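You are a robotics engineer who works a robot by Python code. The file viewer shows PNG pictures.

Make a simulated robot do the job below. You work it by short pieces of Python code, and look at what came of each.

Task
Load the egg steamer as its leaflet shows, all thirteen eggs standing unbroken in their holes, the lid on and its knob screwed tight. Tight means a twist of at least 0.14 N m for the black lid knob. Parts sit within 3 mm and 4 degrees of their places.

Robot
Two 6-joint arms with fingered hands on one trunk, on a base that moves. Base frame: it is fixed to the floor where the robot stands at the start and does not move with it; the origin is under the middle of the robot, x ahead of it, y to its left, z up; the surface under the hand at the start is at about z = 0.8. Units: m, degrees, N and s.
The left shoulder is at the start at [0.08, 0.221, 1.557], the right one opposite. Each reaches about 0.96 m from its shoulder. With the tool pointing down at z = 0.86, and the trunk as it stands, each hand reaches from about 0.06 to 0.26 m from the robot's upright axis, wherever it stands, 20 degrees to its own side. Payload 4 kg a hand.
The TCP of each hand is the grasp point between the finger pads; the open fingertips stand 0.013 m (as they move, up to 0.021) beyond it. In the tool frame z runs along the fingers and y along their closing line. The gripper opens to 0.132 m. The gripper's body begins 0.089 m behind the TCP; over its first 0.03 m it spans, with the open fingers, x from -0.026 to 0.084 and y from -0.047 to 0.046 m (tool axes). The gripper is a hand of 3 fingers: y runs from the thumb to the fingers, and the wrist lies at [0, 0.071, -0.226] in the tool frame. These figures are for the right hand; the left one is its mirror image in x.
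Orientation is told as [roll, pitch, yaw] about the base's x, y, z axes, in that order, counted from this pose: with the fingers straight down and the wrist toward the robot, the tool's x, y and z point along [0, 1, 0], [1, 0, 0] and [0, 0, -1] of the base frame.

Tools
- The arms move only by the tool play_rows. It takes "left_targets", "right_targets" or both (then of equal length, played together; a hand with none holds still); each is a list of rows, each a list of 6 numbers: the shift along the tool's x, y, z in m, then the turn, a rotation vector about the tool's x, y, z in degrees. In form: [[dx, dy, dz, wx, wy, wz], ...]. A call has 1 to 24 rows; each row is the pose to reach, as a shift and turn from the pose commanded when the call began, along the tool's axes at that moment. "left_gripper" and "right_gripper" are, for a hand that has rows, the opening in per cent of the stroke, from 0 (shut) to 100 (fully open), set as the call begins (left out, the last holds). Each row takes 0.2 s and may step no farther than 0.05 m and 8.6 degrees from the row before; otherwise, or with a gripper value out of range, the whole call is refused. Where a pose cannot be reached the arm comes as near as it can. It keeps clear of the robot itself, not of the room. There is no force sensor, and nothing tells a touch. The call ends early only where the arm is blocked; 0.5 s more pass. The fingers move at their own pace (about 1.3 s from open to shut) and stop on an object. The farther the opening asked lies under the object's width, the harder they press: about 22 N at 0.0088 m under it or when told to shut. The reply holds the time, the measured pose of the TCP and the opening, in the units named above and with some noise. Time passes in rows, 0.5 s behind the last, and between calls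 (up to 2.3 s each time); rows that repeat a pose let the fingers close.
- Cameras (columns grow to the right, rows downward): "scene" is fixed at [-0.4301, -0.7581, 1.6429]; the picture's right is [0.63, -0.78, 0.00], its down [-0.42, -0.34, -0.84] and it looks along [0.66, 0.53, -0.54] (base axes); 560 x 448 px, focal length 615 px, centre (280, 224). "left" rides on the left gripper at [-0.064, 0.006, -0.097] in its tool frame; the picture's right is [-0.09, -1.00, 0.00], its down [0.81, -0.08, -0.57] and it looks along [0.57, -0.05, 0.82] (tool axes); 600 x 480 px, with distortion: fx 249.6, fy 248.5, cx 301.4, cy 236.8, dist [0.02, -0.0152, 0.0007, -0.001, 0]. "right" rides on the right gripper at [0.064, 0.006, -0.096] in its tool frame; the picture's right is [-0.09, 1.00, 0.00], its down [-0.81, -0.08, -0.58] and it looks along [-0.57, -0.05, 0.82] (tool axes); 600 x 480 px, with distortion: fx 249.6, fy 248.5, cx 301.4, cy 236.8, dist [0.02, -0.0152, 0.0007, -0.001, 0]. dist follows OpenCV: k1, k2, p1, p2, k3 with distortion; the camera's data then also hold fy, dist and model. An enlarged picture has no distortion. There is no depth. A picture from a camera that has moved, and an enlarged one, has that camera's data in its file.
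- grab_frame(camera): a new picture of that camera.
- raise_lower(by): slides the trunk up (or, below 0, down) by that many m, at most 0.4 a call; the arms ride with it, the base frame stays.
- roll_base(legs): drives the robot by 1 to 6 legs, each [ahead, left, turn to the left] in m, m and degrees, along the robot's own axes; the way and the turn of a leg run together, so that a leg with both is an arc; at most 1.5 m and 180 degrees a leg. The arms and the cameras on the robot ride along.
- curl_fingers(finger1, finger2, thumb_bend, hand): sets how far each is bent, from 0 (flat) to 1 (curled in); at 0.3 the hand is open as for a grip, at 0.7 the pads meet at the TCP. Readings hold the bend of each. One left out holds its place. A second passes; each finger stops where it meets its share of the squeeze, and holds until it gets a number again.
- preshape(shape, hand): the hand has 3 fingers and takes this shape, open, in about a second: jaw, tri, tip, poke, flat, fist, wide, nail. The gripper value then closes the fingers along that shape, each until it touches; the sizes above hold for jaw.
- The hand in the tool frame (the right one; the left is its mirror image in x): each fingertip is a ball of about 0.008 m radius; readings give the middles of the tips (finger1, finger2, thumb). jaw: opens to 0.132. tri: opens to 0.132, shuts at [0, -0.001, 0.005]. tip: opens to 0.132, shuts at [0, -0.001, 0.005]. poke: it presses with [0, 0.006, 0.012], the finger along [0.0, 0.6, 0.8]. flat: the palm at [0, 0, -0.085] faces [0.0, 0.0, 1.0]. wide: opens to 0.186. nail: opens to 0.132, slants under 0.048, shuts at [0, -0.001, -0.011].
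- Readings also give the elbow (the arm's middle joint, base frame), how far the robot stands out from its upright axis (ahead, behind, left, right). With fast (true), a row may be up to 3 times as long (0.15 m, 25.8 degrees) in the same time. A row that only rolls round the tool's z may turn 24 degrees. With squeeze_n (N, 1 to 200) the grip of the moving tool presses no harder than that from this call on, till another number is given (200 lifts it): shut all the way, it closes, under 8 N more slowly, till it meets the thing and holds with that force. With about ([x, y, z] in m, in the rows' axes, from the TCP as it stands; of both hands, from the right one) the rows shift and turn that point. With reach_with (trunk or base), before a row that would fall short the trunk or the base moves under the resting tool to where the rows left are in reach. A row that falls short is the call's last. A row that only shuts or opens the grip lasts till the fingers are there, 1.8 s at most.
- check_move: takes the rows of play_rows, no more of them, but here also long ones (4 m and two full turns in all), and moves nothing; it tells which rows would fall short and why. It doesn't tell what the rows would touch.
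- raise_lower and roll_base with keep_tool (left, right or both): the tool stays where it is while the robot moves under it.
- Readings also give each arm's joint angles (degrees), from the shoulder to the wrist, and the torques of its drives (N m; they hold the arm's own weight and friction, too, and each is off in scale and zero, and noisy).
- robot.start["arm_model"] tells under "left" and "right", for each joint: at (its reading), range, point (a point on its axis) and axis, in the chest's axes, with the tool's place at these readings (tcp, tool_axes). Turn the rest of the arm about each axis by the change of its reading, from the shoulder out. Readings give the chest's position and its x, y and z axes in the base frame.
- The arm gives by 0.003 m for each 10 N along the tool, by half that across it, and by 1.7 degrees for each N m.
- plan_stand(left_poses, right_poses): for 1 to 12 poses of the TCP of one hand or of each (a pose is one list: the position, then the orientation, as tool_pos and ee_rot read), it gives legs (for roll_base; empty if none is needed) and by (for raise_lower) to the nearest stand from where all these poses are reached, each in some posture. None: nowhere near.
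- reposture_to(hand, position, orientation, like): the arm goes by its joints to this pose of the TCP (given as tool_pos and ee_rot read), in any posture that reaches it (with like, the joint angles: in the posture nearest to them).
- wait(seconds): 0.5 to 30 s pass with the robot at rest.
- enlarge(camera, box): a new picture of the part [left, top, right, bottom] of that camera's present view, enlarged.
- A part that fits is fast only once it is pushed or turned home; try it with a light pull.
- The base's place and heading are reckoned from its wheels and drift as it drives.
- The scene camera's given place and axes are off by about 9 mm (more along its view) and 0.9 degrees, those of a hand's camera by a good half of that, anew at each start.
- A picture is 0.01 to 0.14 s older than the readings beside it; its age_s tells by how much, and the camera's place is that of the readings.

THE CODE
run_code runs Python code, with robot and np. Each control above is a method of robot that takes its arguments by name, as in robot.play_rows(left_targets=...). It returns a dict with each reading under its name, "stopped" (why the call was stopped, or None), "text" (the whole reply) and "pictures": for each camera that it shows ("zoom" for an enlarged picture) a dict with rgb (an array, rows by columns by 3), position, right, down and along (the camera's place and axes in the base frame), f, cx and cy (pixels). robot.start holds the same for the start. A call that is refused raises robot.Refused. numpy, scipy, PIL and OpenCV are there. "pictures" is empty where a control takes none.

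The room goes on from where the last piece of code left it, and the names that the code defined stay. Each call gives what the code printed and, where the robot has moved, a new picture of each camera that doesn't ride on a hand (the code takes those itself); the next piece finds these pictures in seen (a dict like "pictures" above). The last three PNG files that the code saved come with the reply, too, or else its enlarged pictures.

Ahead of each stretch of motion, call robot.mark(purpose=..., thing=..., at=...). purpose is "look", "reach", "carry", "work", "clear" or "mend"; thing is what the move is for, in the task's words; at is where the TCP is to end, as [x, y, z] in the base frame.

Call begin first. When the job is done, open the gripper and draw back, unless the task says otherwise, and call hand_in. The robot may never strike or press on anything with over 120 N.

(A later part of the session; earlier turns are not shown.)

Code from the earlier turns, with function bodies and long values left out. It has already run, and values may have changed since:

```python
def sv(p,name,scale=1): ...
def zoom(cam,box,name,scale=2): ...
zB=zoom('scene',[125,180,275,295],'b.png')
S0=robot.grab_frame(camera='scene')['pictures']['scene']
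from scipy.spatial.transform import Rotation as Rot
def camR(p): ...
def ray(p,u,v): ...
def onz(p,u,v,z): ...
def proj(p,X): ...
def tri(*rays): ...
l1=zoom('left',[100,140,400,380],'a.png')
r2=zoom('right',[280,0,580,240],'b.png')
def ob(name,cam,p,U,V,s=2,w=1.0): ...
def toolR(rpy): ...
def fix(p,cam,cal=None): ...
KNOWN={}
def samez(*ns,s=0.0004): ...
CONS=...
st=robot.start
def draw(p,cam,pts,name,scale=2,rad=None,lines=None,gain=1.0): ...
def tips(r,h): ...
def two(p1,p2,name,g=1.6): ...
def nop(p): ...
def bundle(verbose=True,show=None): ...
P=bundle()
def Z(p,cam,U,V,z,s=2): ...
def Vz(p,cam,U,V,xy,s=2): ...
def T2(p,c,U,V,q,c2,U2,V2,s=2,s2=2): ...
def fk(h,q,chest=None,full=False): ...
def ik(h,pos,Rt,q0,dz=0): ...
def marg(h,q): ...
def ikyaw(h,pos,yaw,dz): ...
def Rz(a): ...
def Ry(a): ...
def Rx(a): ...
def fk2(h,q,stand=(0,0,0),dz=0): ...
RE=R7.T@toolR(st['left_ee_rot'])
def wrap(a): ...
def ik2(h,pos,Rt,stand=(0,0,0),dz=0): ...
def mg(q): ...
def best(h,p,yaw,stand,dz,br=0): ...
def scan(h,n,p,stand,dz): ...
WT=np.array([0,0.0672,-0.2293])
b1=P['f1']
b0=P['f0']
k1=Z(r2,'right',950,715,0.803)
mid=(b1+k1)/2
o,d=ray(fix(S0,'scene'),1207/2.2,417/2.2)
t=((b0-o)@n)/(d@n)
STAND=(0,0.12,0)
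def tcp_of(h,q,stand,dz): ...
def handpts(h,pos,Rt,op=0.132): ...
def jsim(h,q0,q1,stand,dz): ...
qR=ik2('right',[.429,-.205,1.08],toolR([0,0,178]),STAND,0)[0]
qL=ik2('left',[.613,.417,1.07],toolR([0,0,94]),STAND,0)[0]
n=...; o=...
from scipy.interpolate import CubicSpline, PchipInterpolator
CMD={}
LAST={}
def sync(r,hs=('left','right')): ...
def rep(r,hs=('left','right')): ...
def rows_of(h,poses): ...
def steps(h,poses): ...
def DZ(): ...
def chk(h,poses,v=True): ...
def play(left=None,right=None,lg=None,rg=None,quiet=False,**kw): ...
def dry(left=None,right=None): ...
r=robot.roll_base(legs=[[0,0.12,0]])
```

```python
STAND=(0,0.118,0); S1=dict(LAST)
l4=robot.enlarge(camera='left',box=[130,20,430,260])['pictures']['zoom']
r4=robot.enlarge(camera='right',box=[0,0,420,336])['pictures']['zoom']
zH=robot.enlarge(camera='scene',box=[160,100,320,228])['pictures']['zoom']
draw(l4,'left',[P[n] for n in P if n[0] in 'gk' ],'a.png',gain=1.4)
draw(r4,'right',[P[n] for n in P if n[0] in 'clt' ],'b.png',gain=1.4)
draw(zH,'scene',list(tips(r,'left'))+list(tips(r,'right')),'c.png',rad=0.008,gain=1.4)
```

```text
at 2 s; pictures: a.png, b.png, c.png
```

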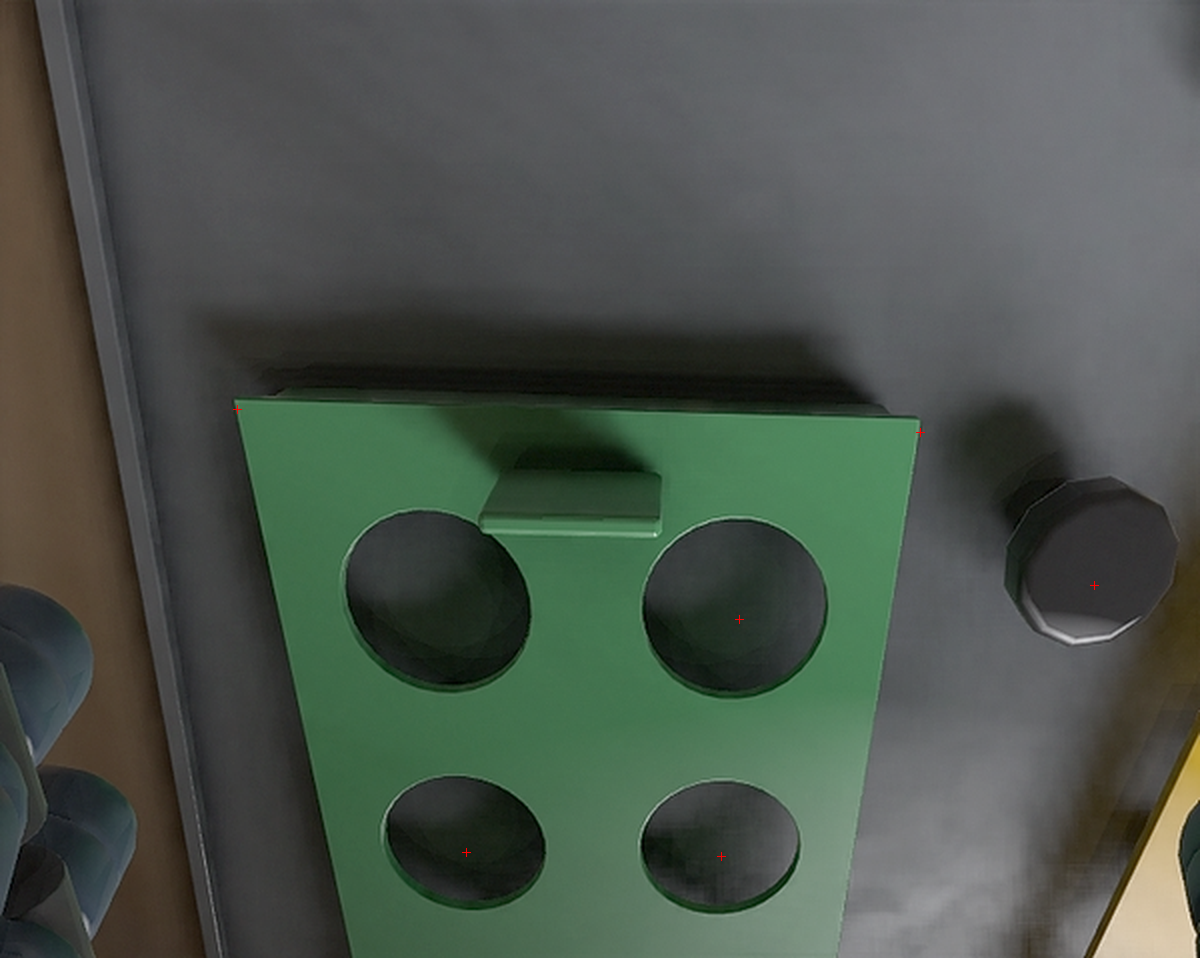

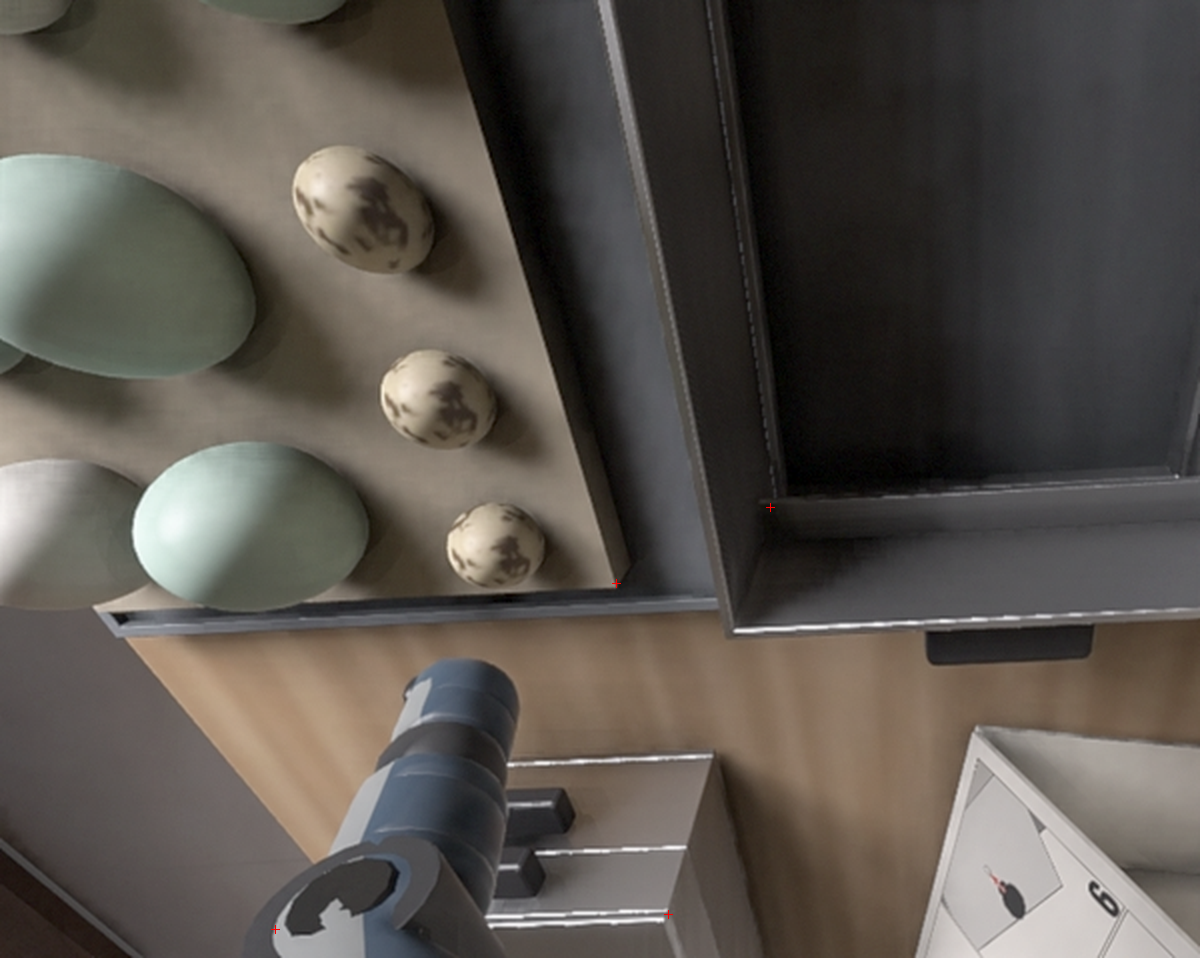

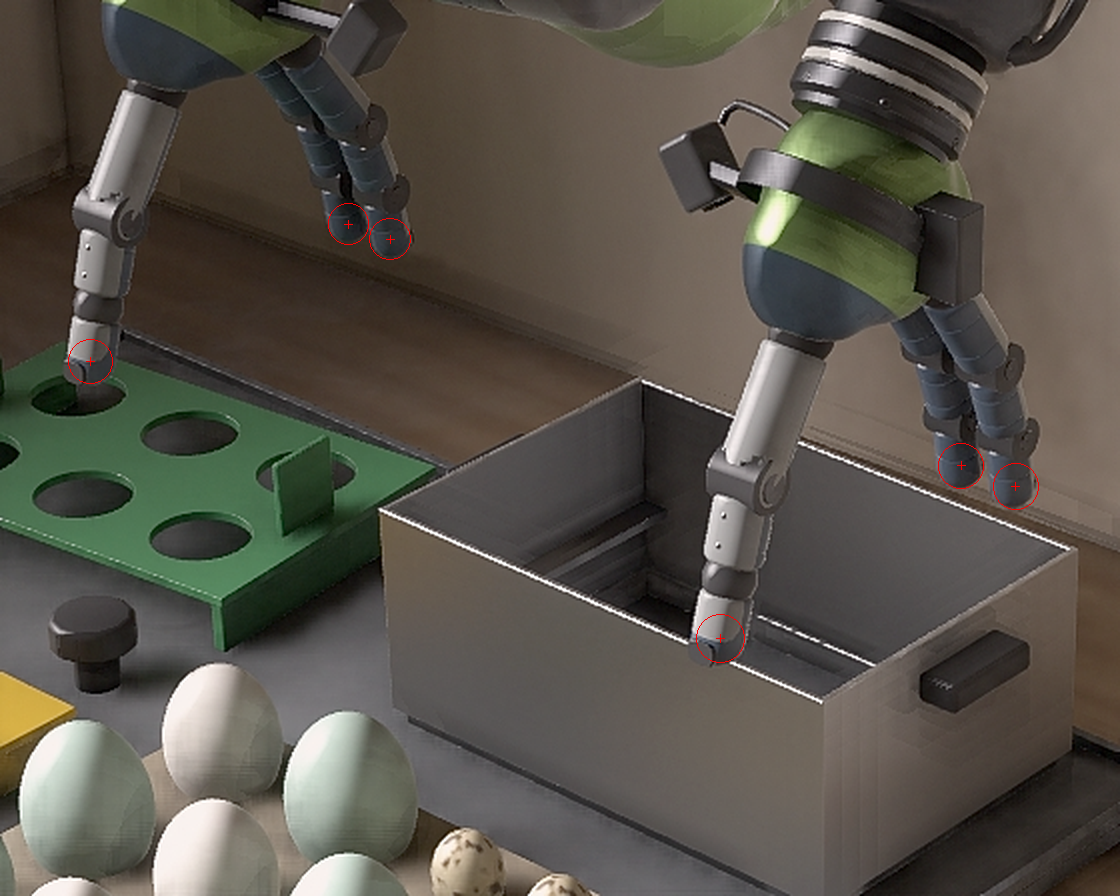

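```python
for n,U,V in [('g00',919,421),('g10',236,401),('gh00',735,606),('gh10',436,600),('gh01',720,846),('gh11',463,842),('gt2',660,530),('gt3',480,526)]: ob(n,'left',l4,U,V)
for n,U,V in [('gh10',306,472),('gt2',273,459),('gt3',329,436),('t00',823,702),('t10',1077,548),('t11',641,378),('t01',379,510),('g10',437,467)]: ob(n,'scene',zH,U,V)
for n,U,V in [('c10',617,587),('t00',729,634),('l11',669,916),('f1',974,731),('c00',95,606)]: ob(n,'right',r4,U,V)
ob('c00','scene',zB,651,740); ob('gt2','left',l1,741,545); ob('gt3','left',l1,608,543); ob('gh10','left',l1,573,530,w=0.5)
CONS+= [samez('t01','t00','t10','t11'),samez('c10','c00'),samez('gt0','gt2','gt3'),samez('g00','gh10')]
for h,uv in (('left',[(389,238),(347,224),(92,360)]),('right',[(958,466),(1013,486),(720,640)])):
    for i,(C,(U,V)) in enumerate(zip(tips(S1,h),uv)): ob('%s1_%d'%(h[0].upper(),i),'scene',zH,U,V,w=0.5); KNOWN['%s1_%d'%(h[0].upper(),i)]=(C,0.001)
P=bundle(show=['g','t','l','c','k'])
def limtilt(h,p,Rt,dz,lim=109):
    for it in range(8):
        o=ik2(h,p,Rt,STAND,dz)
        if not o: break
        q=o[0]
        if q[5]>=-lim-0.05: break
        sh,el,wr,R7=fk2(h,q,STAND,dz); s=1 if h=='left' else -1
        ax=R7@Rz(-s*q[6])@np.array([0,-1,0.])
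        Rt=Rot.from_rotvec(ax*np.radians(-lim-q[5])).as_matrix()@Rt
    return Rt
def ease(n,a=0.2):
    t=np.arange(1,n+1)/n; v=1/(1-a)
    return np.where(t<a,v*t*t/(2*a),np.where(t>1-a,1-v*(1-t)**2/(2*a),v*(t-a/2)))
def curve(pts,s):
    pts=np.array(pts,float); d=np.r_[0,np.cumsum(np.linalg.norm(np.diff(pts[:,:3],axis=0),axis=1))]; d/=d[-1]
    f=PchipInterpolator(d,pts,axis=0); u=np.linspace(0,1,400); X=f(u); a=np.r_[0,np.cumsum(np.linalg.norm(np.diff(X[:,:3],axis=0),axis=1))]
    return f(np.interp(s,a/a[-1],u))
s=ease(24,0.06)
pr=curve([CMD['right'][0],[0.53,-0.04,0.975],[0.46,-0.15,1.03],[0.429,-0.205,1.06]],ease(24,0.25)); pl=curve([CMD['left'][0],[0.613,0.417,1.07]],ease(24,0.25)**1.3)
RP=[(p,limtilt('right',p,toolR([0,0,-182*u]),0,lim=115-6*min(1,u*4))) for p,u in zip(pr,s)]
LP=[(p,limtilt('left',p,toolR([0,0,93.7*u]),0,lim=115-4*min(1,u*4))) for p,u in zip(pl,ease(24,0.2))]
chk('right',RP); chk('left',LP)
for h,PP in (('right',RP),('left',LP)):
    print(h,[round(handpts(h,*x)[:,2].min(),3) for x in PP[::2]],[round(handpts(h,*x)[:,0].max(),3) for x in PP[::2]],[round(np.degrees(np.arccos(-x[1][2,2]))) for x in PP[::2]])
dry(LP,RP)
```

```text
scene [ 0.1 -0.8 -1.8] [-0.47  0.63  0.35] sd [3.  2.7 3.2] [0.1  0.11 0.09]
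left [ 1.3  1.7 -1. ] [0.14 0.45 0.16] sd [0.7 0.5 0.7] [0.14 0.17 0.11]
right [ 0.8 -3.5 -3.9] [0.24 0.19 0.03] sd [0.7 0.5 0.6] [0.13 0.17 0.13]
c00 [0.3081 0.0036 0.8268] sd [1.  0.9 0.8] [('r', 1.3), ('s', 1.5)]
c10 [ 0.4946 -0.0046  0.8269] sd [0.6 0.6 0.8] [('s', 0.4), ('r', 0.2), ('r', 0.9)]
g00 [0.5552 0.31   0.8358] sd [0.6 0.7 0.7] [('s', 0.9), ('l', 1.1), ('l', 0.8)]
g01 [0.5416 0.5111 0.8356] sd [0.9 1.4 0.8] [('s', 1.8), ('l', 0.9)]
g10 [0.685  0.3182 0.8359] sd [0.7 0.7 0.7] [('s', 1.5), ('l', 1.2), ('l', 0.5), ('s', 1.3)]
g11 [0.6716 0.5197 0.8357] sd [1.  1.5 0.8] [('s', 0.3), ('l', 0.4)]
gh00 [0.5855 0.3502 0.8359] sd [0.6 0.8 0.8] [('s', 1.5), ('l', 1.1), ('l', 2.0)]
gh01 [0.5818 0.4118 0.8358] sd [0.7 1.  0.8] [('s', 1.6), ('l', 0.2), ('l', 1.6)]
gh02 [0.5775 0.4742 0.8356] sd [0.9 1.3 0.8] [('s', 0.7), ('l', 0.9)]
gh10 [0.6491 0.3543 0.8359] sd [0.7 0.8 0.8] [('l', 1.0), ('s', 1.4), ('l', 0.5)]
gh11 [0.6451 0.416  0.8358] sd [0.7 1.  0.8] [('s', 1.7), ('l', 0.3), ('l', 1.6)]
gh12 [0.6412 0.4781 0.8358] sd [0.9 1.3 0.8] [('s', 0.5), ('l', 0.5)]
gt0 [0.5917 0.5019 0.8681] sd [0.9 1.4 0.8] [('s', 0.8), ('l', 1.1)]
gt1 [0.6224 0.5024 0.8681] sd [0.9 1.4 0.8] [('s', 0.2), ('l', 0.2)]
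gt2 [0.6035 0.3256 0.8684] sd [0.6 0.7 0.8] [('l', 0.9), ('s', 2.7), ('l', 1.3)]
gt3 [0.6344 0.3274 0.868 ] sd [0.6 0.7 0.8] [('l', 0.6), ('s', 2.1), ('l', 0.6)]
knob [0.5128 0.3361 0.8385] sd [0.7 1.  1. ] [('s', 0.9), ('l', 0.9)]
l01 [ 0.3628 -0.0962  0.8921] sd [1.  0.7 0.7] [('s', 1.9), ('r', 0.9)]
l10 [ 0.4954 -0.312   0.8919] sd [0.9 1.  0.7] [('s', 0.1), ('r', 0.1)]
l11 [ 0.5039 -0.1005  0.892 ] sd [0.6 0.6 0.6] [('s', 0.4), ('r', 0.3), ('r', 0.3)]
t00 [0.5509 0.0141 0.9004] sd [0.6 0.6 0.6] [('s', 0.4), ('r', 0.2)]
t01 [0.5584 0.2257 0.9005] sd [0.6 0.7 0.6] [('s', 1.4), ('l', 1.7), ('s', 0.5)]
t10 [0.6912 0.0086 0.9005] sd [1.5 1.2 0.7] [('s', 0.0)]
t11 [0.6986 0.2192 0.9005] sd [1.6 1.4 0.7] [('s', 0.0)]
tb00 [0.5508 0.0137 0.8162] sd [0.6 0.6 0.9] [('s', 0.2), ('r', 0.1)]
right n 24 step [0.017 9.669] margins [0, 1, 2, 3, 4, 6, 6, 6, 6, 7, 9, 12, 14, 17, 20, 22, 25, 27, 28, 26, 25, 19, 11, 8]
left n 24 step [ 0.01  10.817] margins [0, 0, 1, 1, 2, 3, 4, 4, 4, 4, 4, 4, 4, 4, 4, 4, 4, 4, 4, 4, 4, 5, 5, 6]
right [np.float64(0.921), np.float64(0.924), np.float64(0.935), np.float64(0.951), np.float64(0.968), np.float64(0.981), np.float64(0.994), np.float64(1.007), np.float64(1.021), np.float64(1.035), np.float64(1.044), np.float64(1.049)] [np.float64(0.667), np.float64(0.658), np.float64(0.635), np.float64(0.605), np.float64(0.602), np.float64(0.591), np.float64(0.573), np.float64(0.548), np.float64(0.518), np.float64(0.515), np.float64(0.515), np.float64(0.514)] [8, 10, 9, 6, 2, 0, 0, 0, 0, 0, 0, 0]
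left [np.float64(0.917), np.float64(0.915), np.float64(0.917), np.float64(0.926), np.float64(0.941), np.float64(0.96), np.float64(0.98), np.float64(1.0), np.float64(1.021), np.float64(1.04), np.float64(1.053), np.float64(1.059)] [np.float64(0.684), np.float64(0.684), np.float64(0.684), np.float64(0.68), np.float64(0.675), np.float64(0.668), np.float64(0.66), np.float64(0.671), np.float64(0.681), np.float64(0.69), np.float64(0.696), np.float64(0.696)] [11, 13, 16, 18, 17, 15, 12, 9, 6, 3, 0, 0]
right hand would fall short: row 24 (row 24: joint 5 at its end (1 is at the shoulder); short by 0.003 m and 284.0 degrees; another posture of the arm reaches the last pose; with reach_with the robot looks for a place from which the rows are in reach)
left fingertips at the last pose, as now bent (base frame): [[0.618, 0.491, 1.066], [0.594, 0.49, 1.066], [0.616, 0.342, 1.067]]
right fingertips at the last pose, as now bent (base frame): [[0.352, -0.214, 1.057], [0.353, -0.19, 1.057], [0.501, -0.207, 1.058]]
at 2 s; pictures: scene
```

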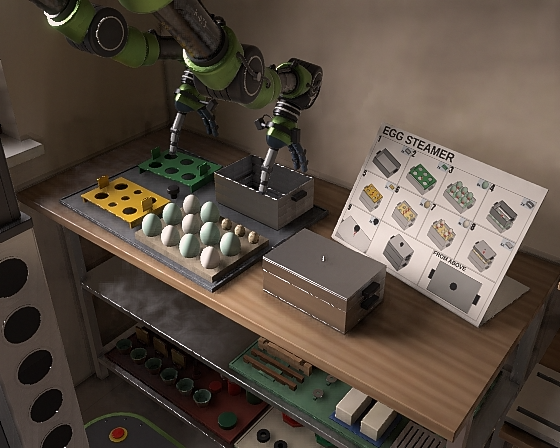

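```python
def rows_of(h,poses):
    p0,Rc=CMD[h]; out=[]; prev=np.zeros(3)
    for p,Rm in poses:
        v=np.degrees(Rot.from_matrix(Rc.T@Rm).as_rotvec()); n=np.linalg.norm(v)
        if n>90:
            v2=v*(n-360)/n
            if np.linalg.norm(v2-prev)<np.linalg.norm(v-prev): v=v2
        prev=v; out.append([float(x) for x in np.r_[Rc.T@(p-p0),v]])
    return out
def jpath(h,p1,R1,s,dz=None):
    dz=DZ() if dz is None else dz
    q0=ik2(h,*CMD[h],STAND,dz)[0]; q1=ik2(h,p1,R1,STAND,dz)[0]
    return [tcp_of(h,q0*(1-u)+q1*u,STAND,dz)[:2] for u in s]
LP=jpath('left',np.array([0.613,0.415,1.07]),toolR([0,0,93.7]),ease(24,0.2))
s=ease(24,0.04)
pr=curve([CMD['right'][0],[0.53,-0.04,0.975],[0.46,-0.15,1.03],[0.429,-0.2045,1.06]],ease(24,0.25))
RP=[]
for p,u in zip(pr,s):
    t=9*np.sin(np.pi*min(1,u/0.5))
    RP.append((p,Ry(-t)@toolR([0,0,-182*u])))
chk('right',RP); chk('left',LP)
for h,PP in (('right',RP),('left',LP)):
    print(h,np.array([handpts(h,*x)[:,2].min() for x in PP[::2]]),np.array([handpts(h,*x)[:,0].max() for x in PP[::2]]))
dry(LP,RP)
```

```text
right n 24 step [0.017 8.262] margins [-1, -1, 0, 2, 3, 5, 6, 7, 8, 10, 11, 12, 14, 17, 19, 22, 24, 26, 28, 26, 25, 21, 13, 8]
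left n 24 step [0.01  5.305] margins [-1, -1, -1, -1, 0, 0, 0, 1, 1, 1, 2, 2, 3, 3, 3, 4, 4, 4, 5, 5, 5, 5, 6, 6]
right [0.9308 0.9288 0.9345 0.9481 0.9648 0.9807 0.9941 1.0073 1.0209 1.0346 1.0444 1.0494] [0.6671 0.6588 0.6373 0.605  0.5928 0.5872 0.5728 0.5485 0.5189 0.5142 0.5144 0.5135]
left [0.9324 0.9335 0.937  0.9436 0.9527 0.9641 0.9778 0.9936 1.0115 1.0313 1.0493 1.0588] [0.6839 0.6911 0.702  0.7093 0.7105 0.7059 0.6988 0.7048 0.7066 0.7046 0.7    0.6969]
every row is in reach
left fingertips at the last pose, as now bent (base frame): [[0.618, 0.489, 1.066], [0.594, 0.488, 1.066], [0.616, 0.34, 1.067]]
right fingertips at the last pose, as now bent (base frame): [[0.352, -0.214, 1.057], [0.353, -0.19, 1.057], [0.501, -0.207, 1.058]]
at 2 s; pictures: scene
```

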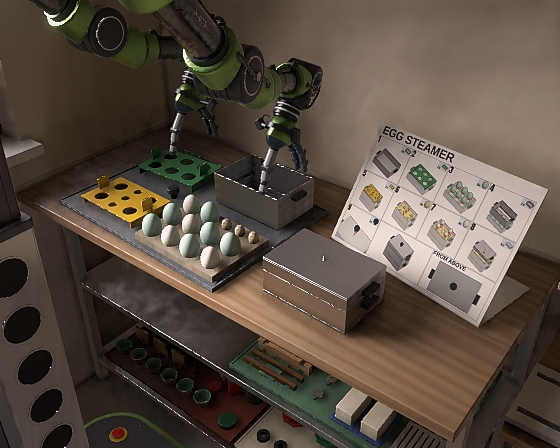

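```python
robot.mark(purpose='reach',thing='lid',at=[0.429,-0.205,0.885])
r=play(LP,RP); S2=dict(LAST)
R2=robot.grab_frame(camera='right')['pictures']['right']; L2=robot.grab_frame(camera='left')['pictures']['left']
draw(R2,'right',[P[n] for n in P if n[0] in 'clt' ],'a.png',gain=1.3)
draw(L2,'left',[P[n] for n in P if n[0] in 'gkyt' ],'b.png',gain=1.3)
```

```text
left [0.6115 0.4146 1.0698] [-0.1, 0.1, 93.6] w 0.1318 err mm [-1.5 -0.4 -0.2] deg [-0.1 -0.1 -0.1] q [15.6, 27.1, 0.0, 79.0, 42.1, -109.7, 91.4]
right [ 0.4271 -0.2028  1.0617] [-0.1, 0.2, 178.2] w 0.1319 err mm [-1.9  1.7  1.7] deg [ 0.1 -0.2  0.2] q [20.1, -11.4, 0.0, 125.7, 12.2, -76.0, 162.9]
t 8.2 chest [0.0041, 0.1197, 1.5564]
at 8 s; pictures: scene, a.png, b.png
```

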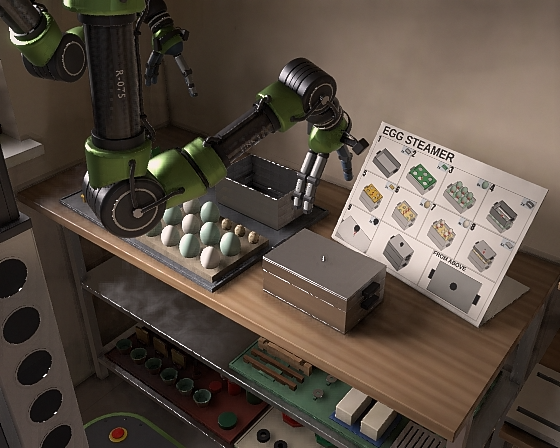

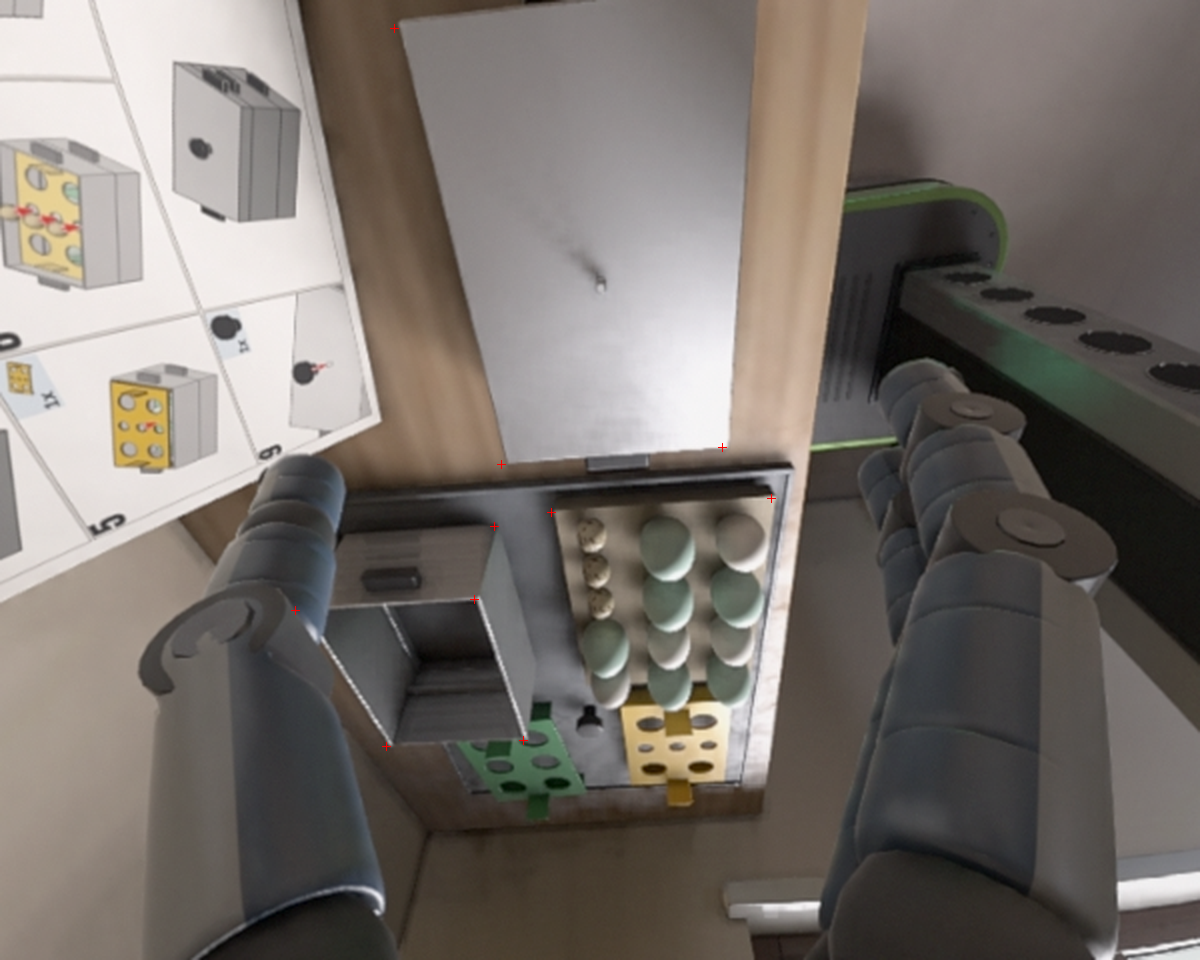

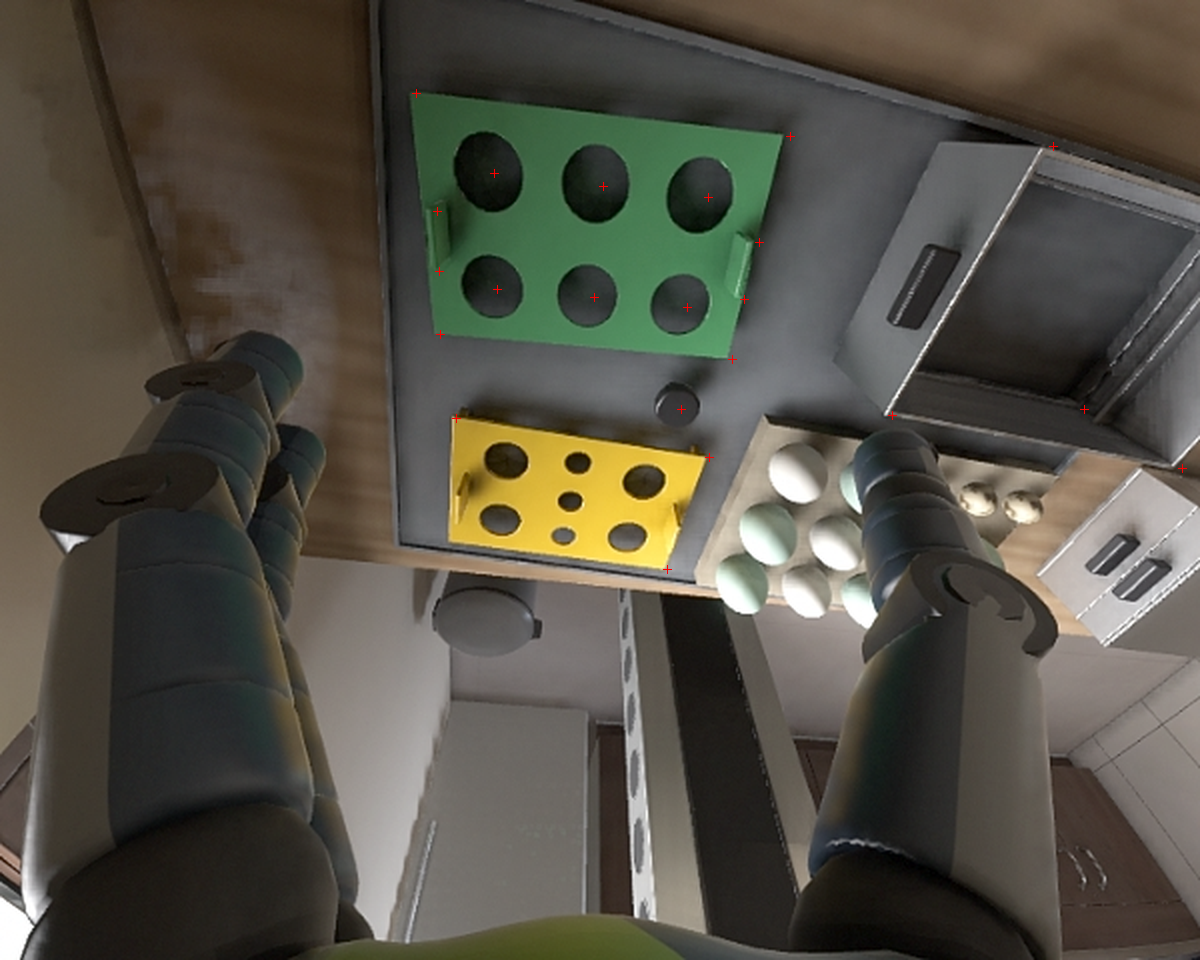

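```python
l5=zoom('left',[190,30,410,206],'a.png'); l6=zoom('left',[210,170,400,322],'b.png'); l7=zoom('left',[400,50,600,330],'c.png')
```

```text
at 8 s; pictures: a.png, b.png, c.png
```

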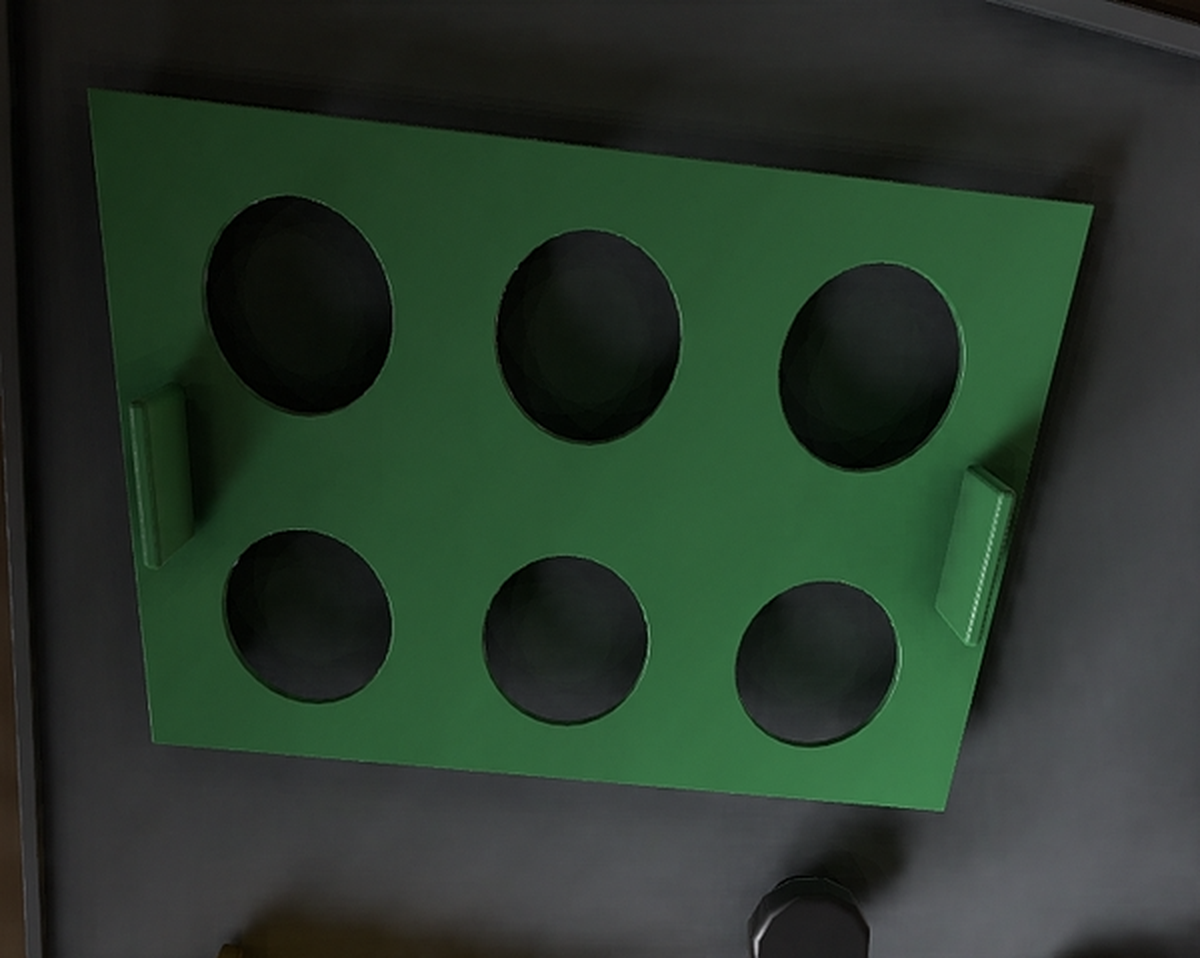

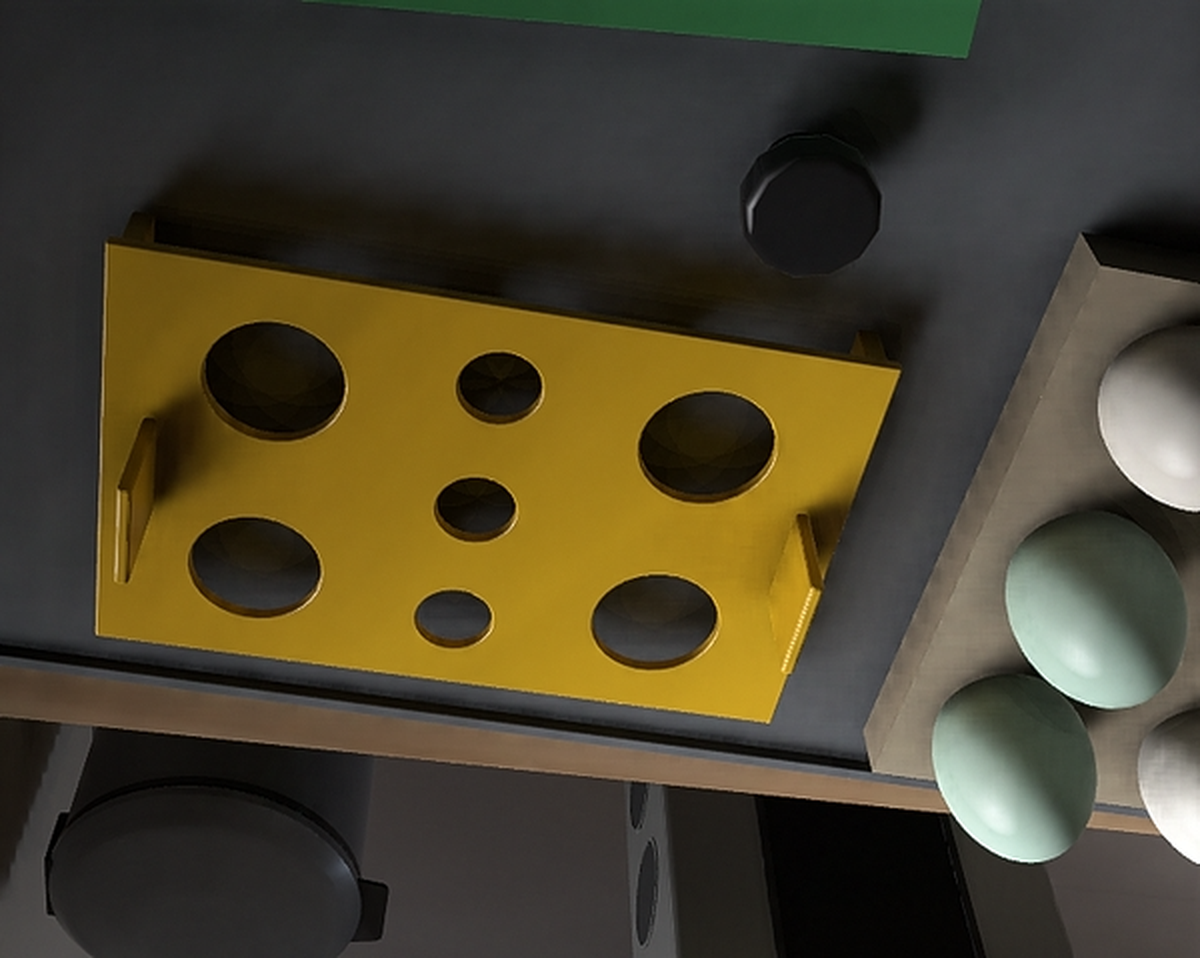

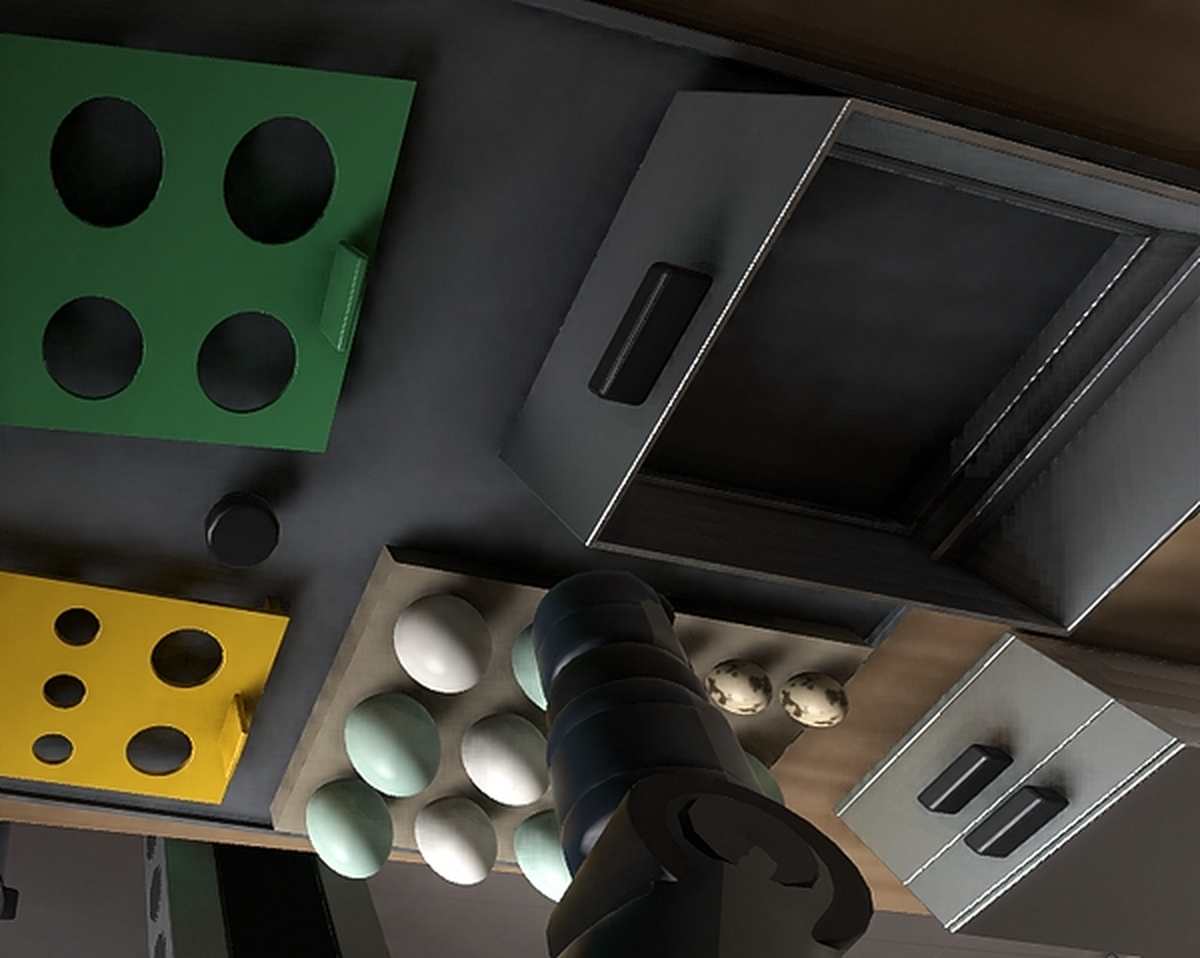

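```python
r5=zoom('right',[150,0,450,240],'a.png'); r6=zoom('right',[175,200,425,410],'b.png')
zI=zoom('scene',[280,110,390,220],'c.png')
```

```text
at 8 s; pictures: a.png, b.png, c.png
```

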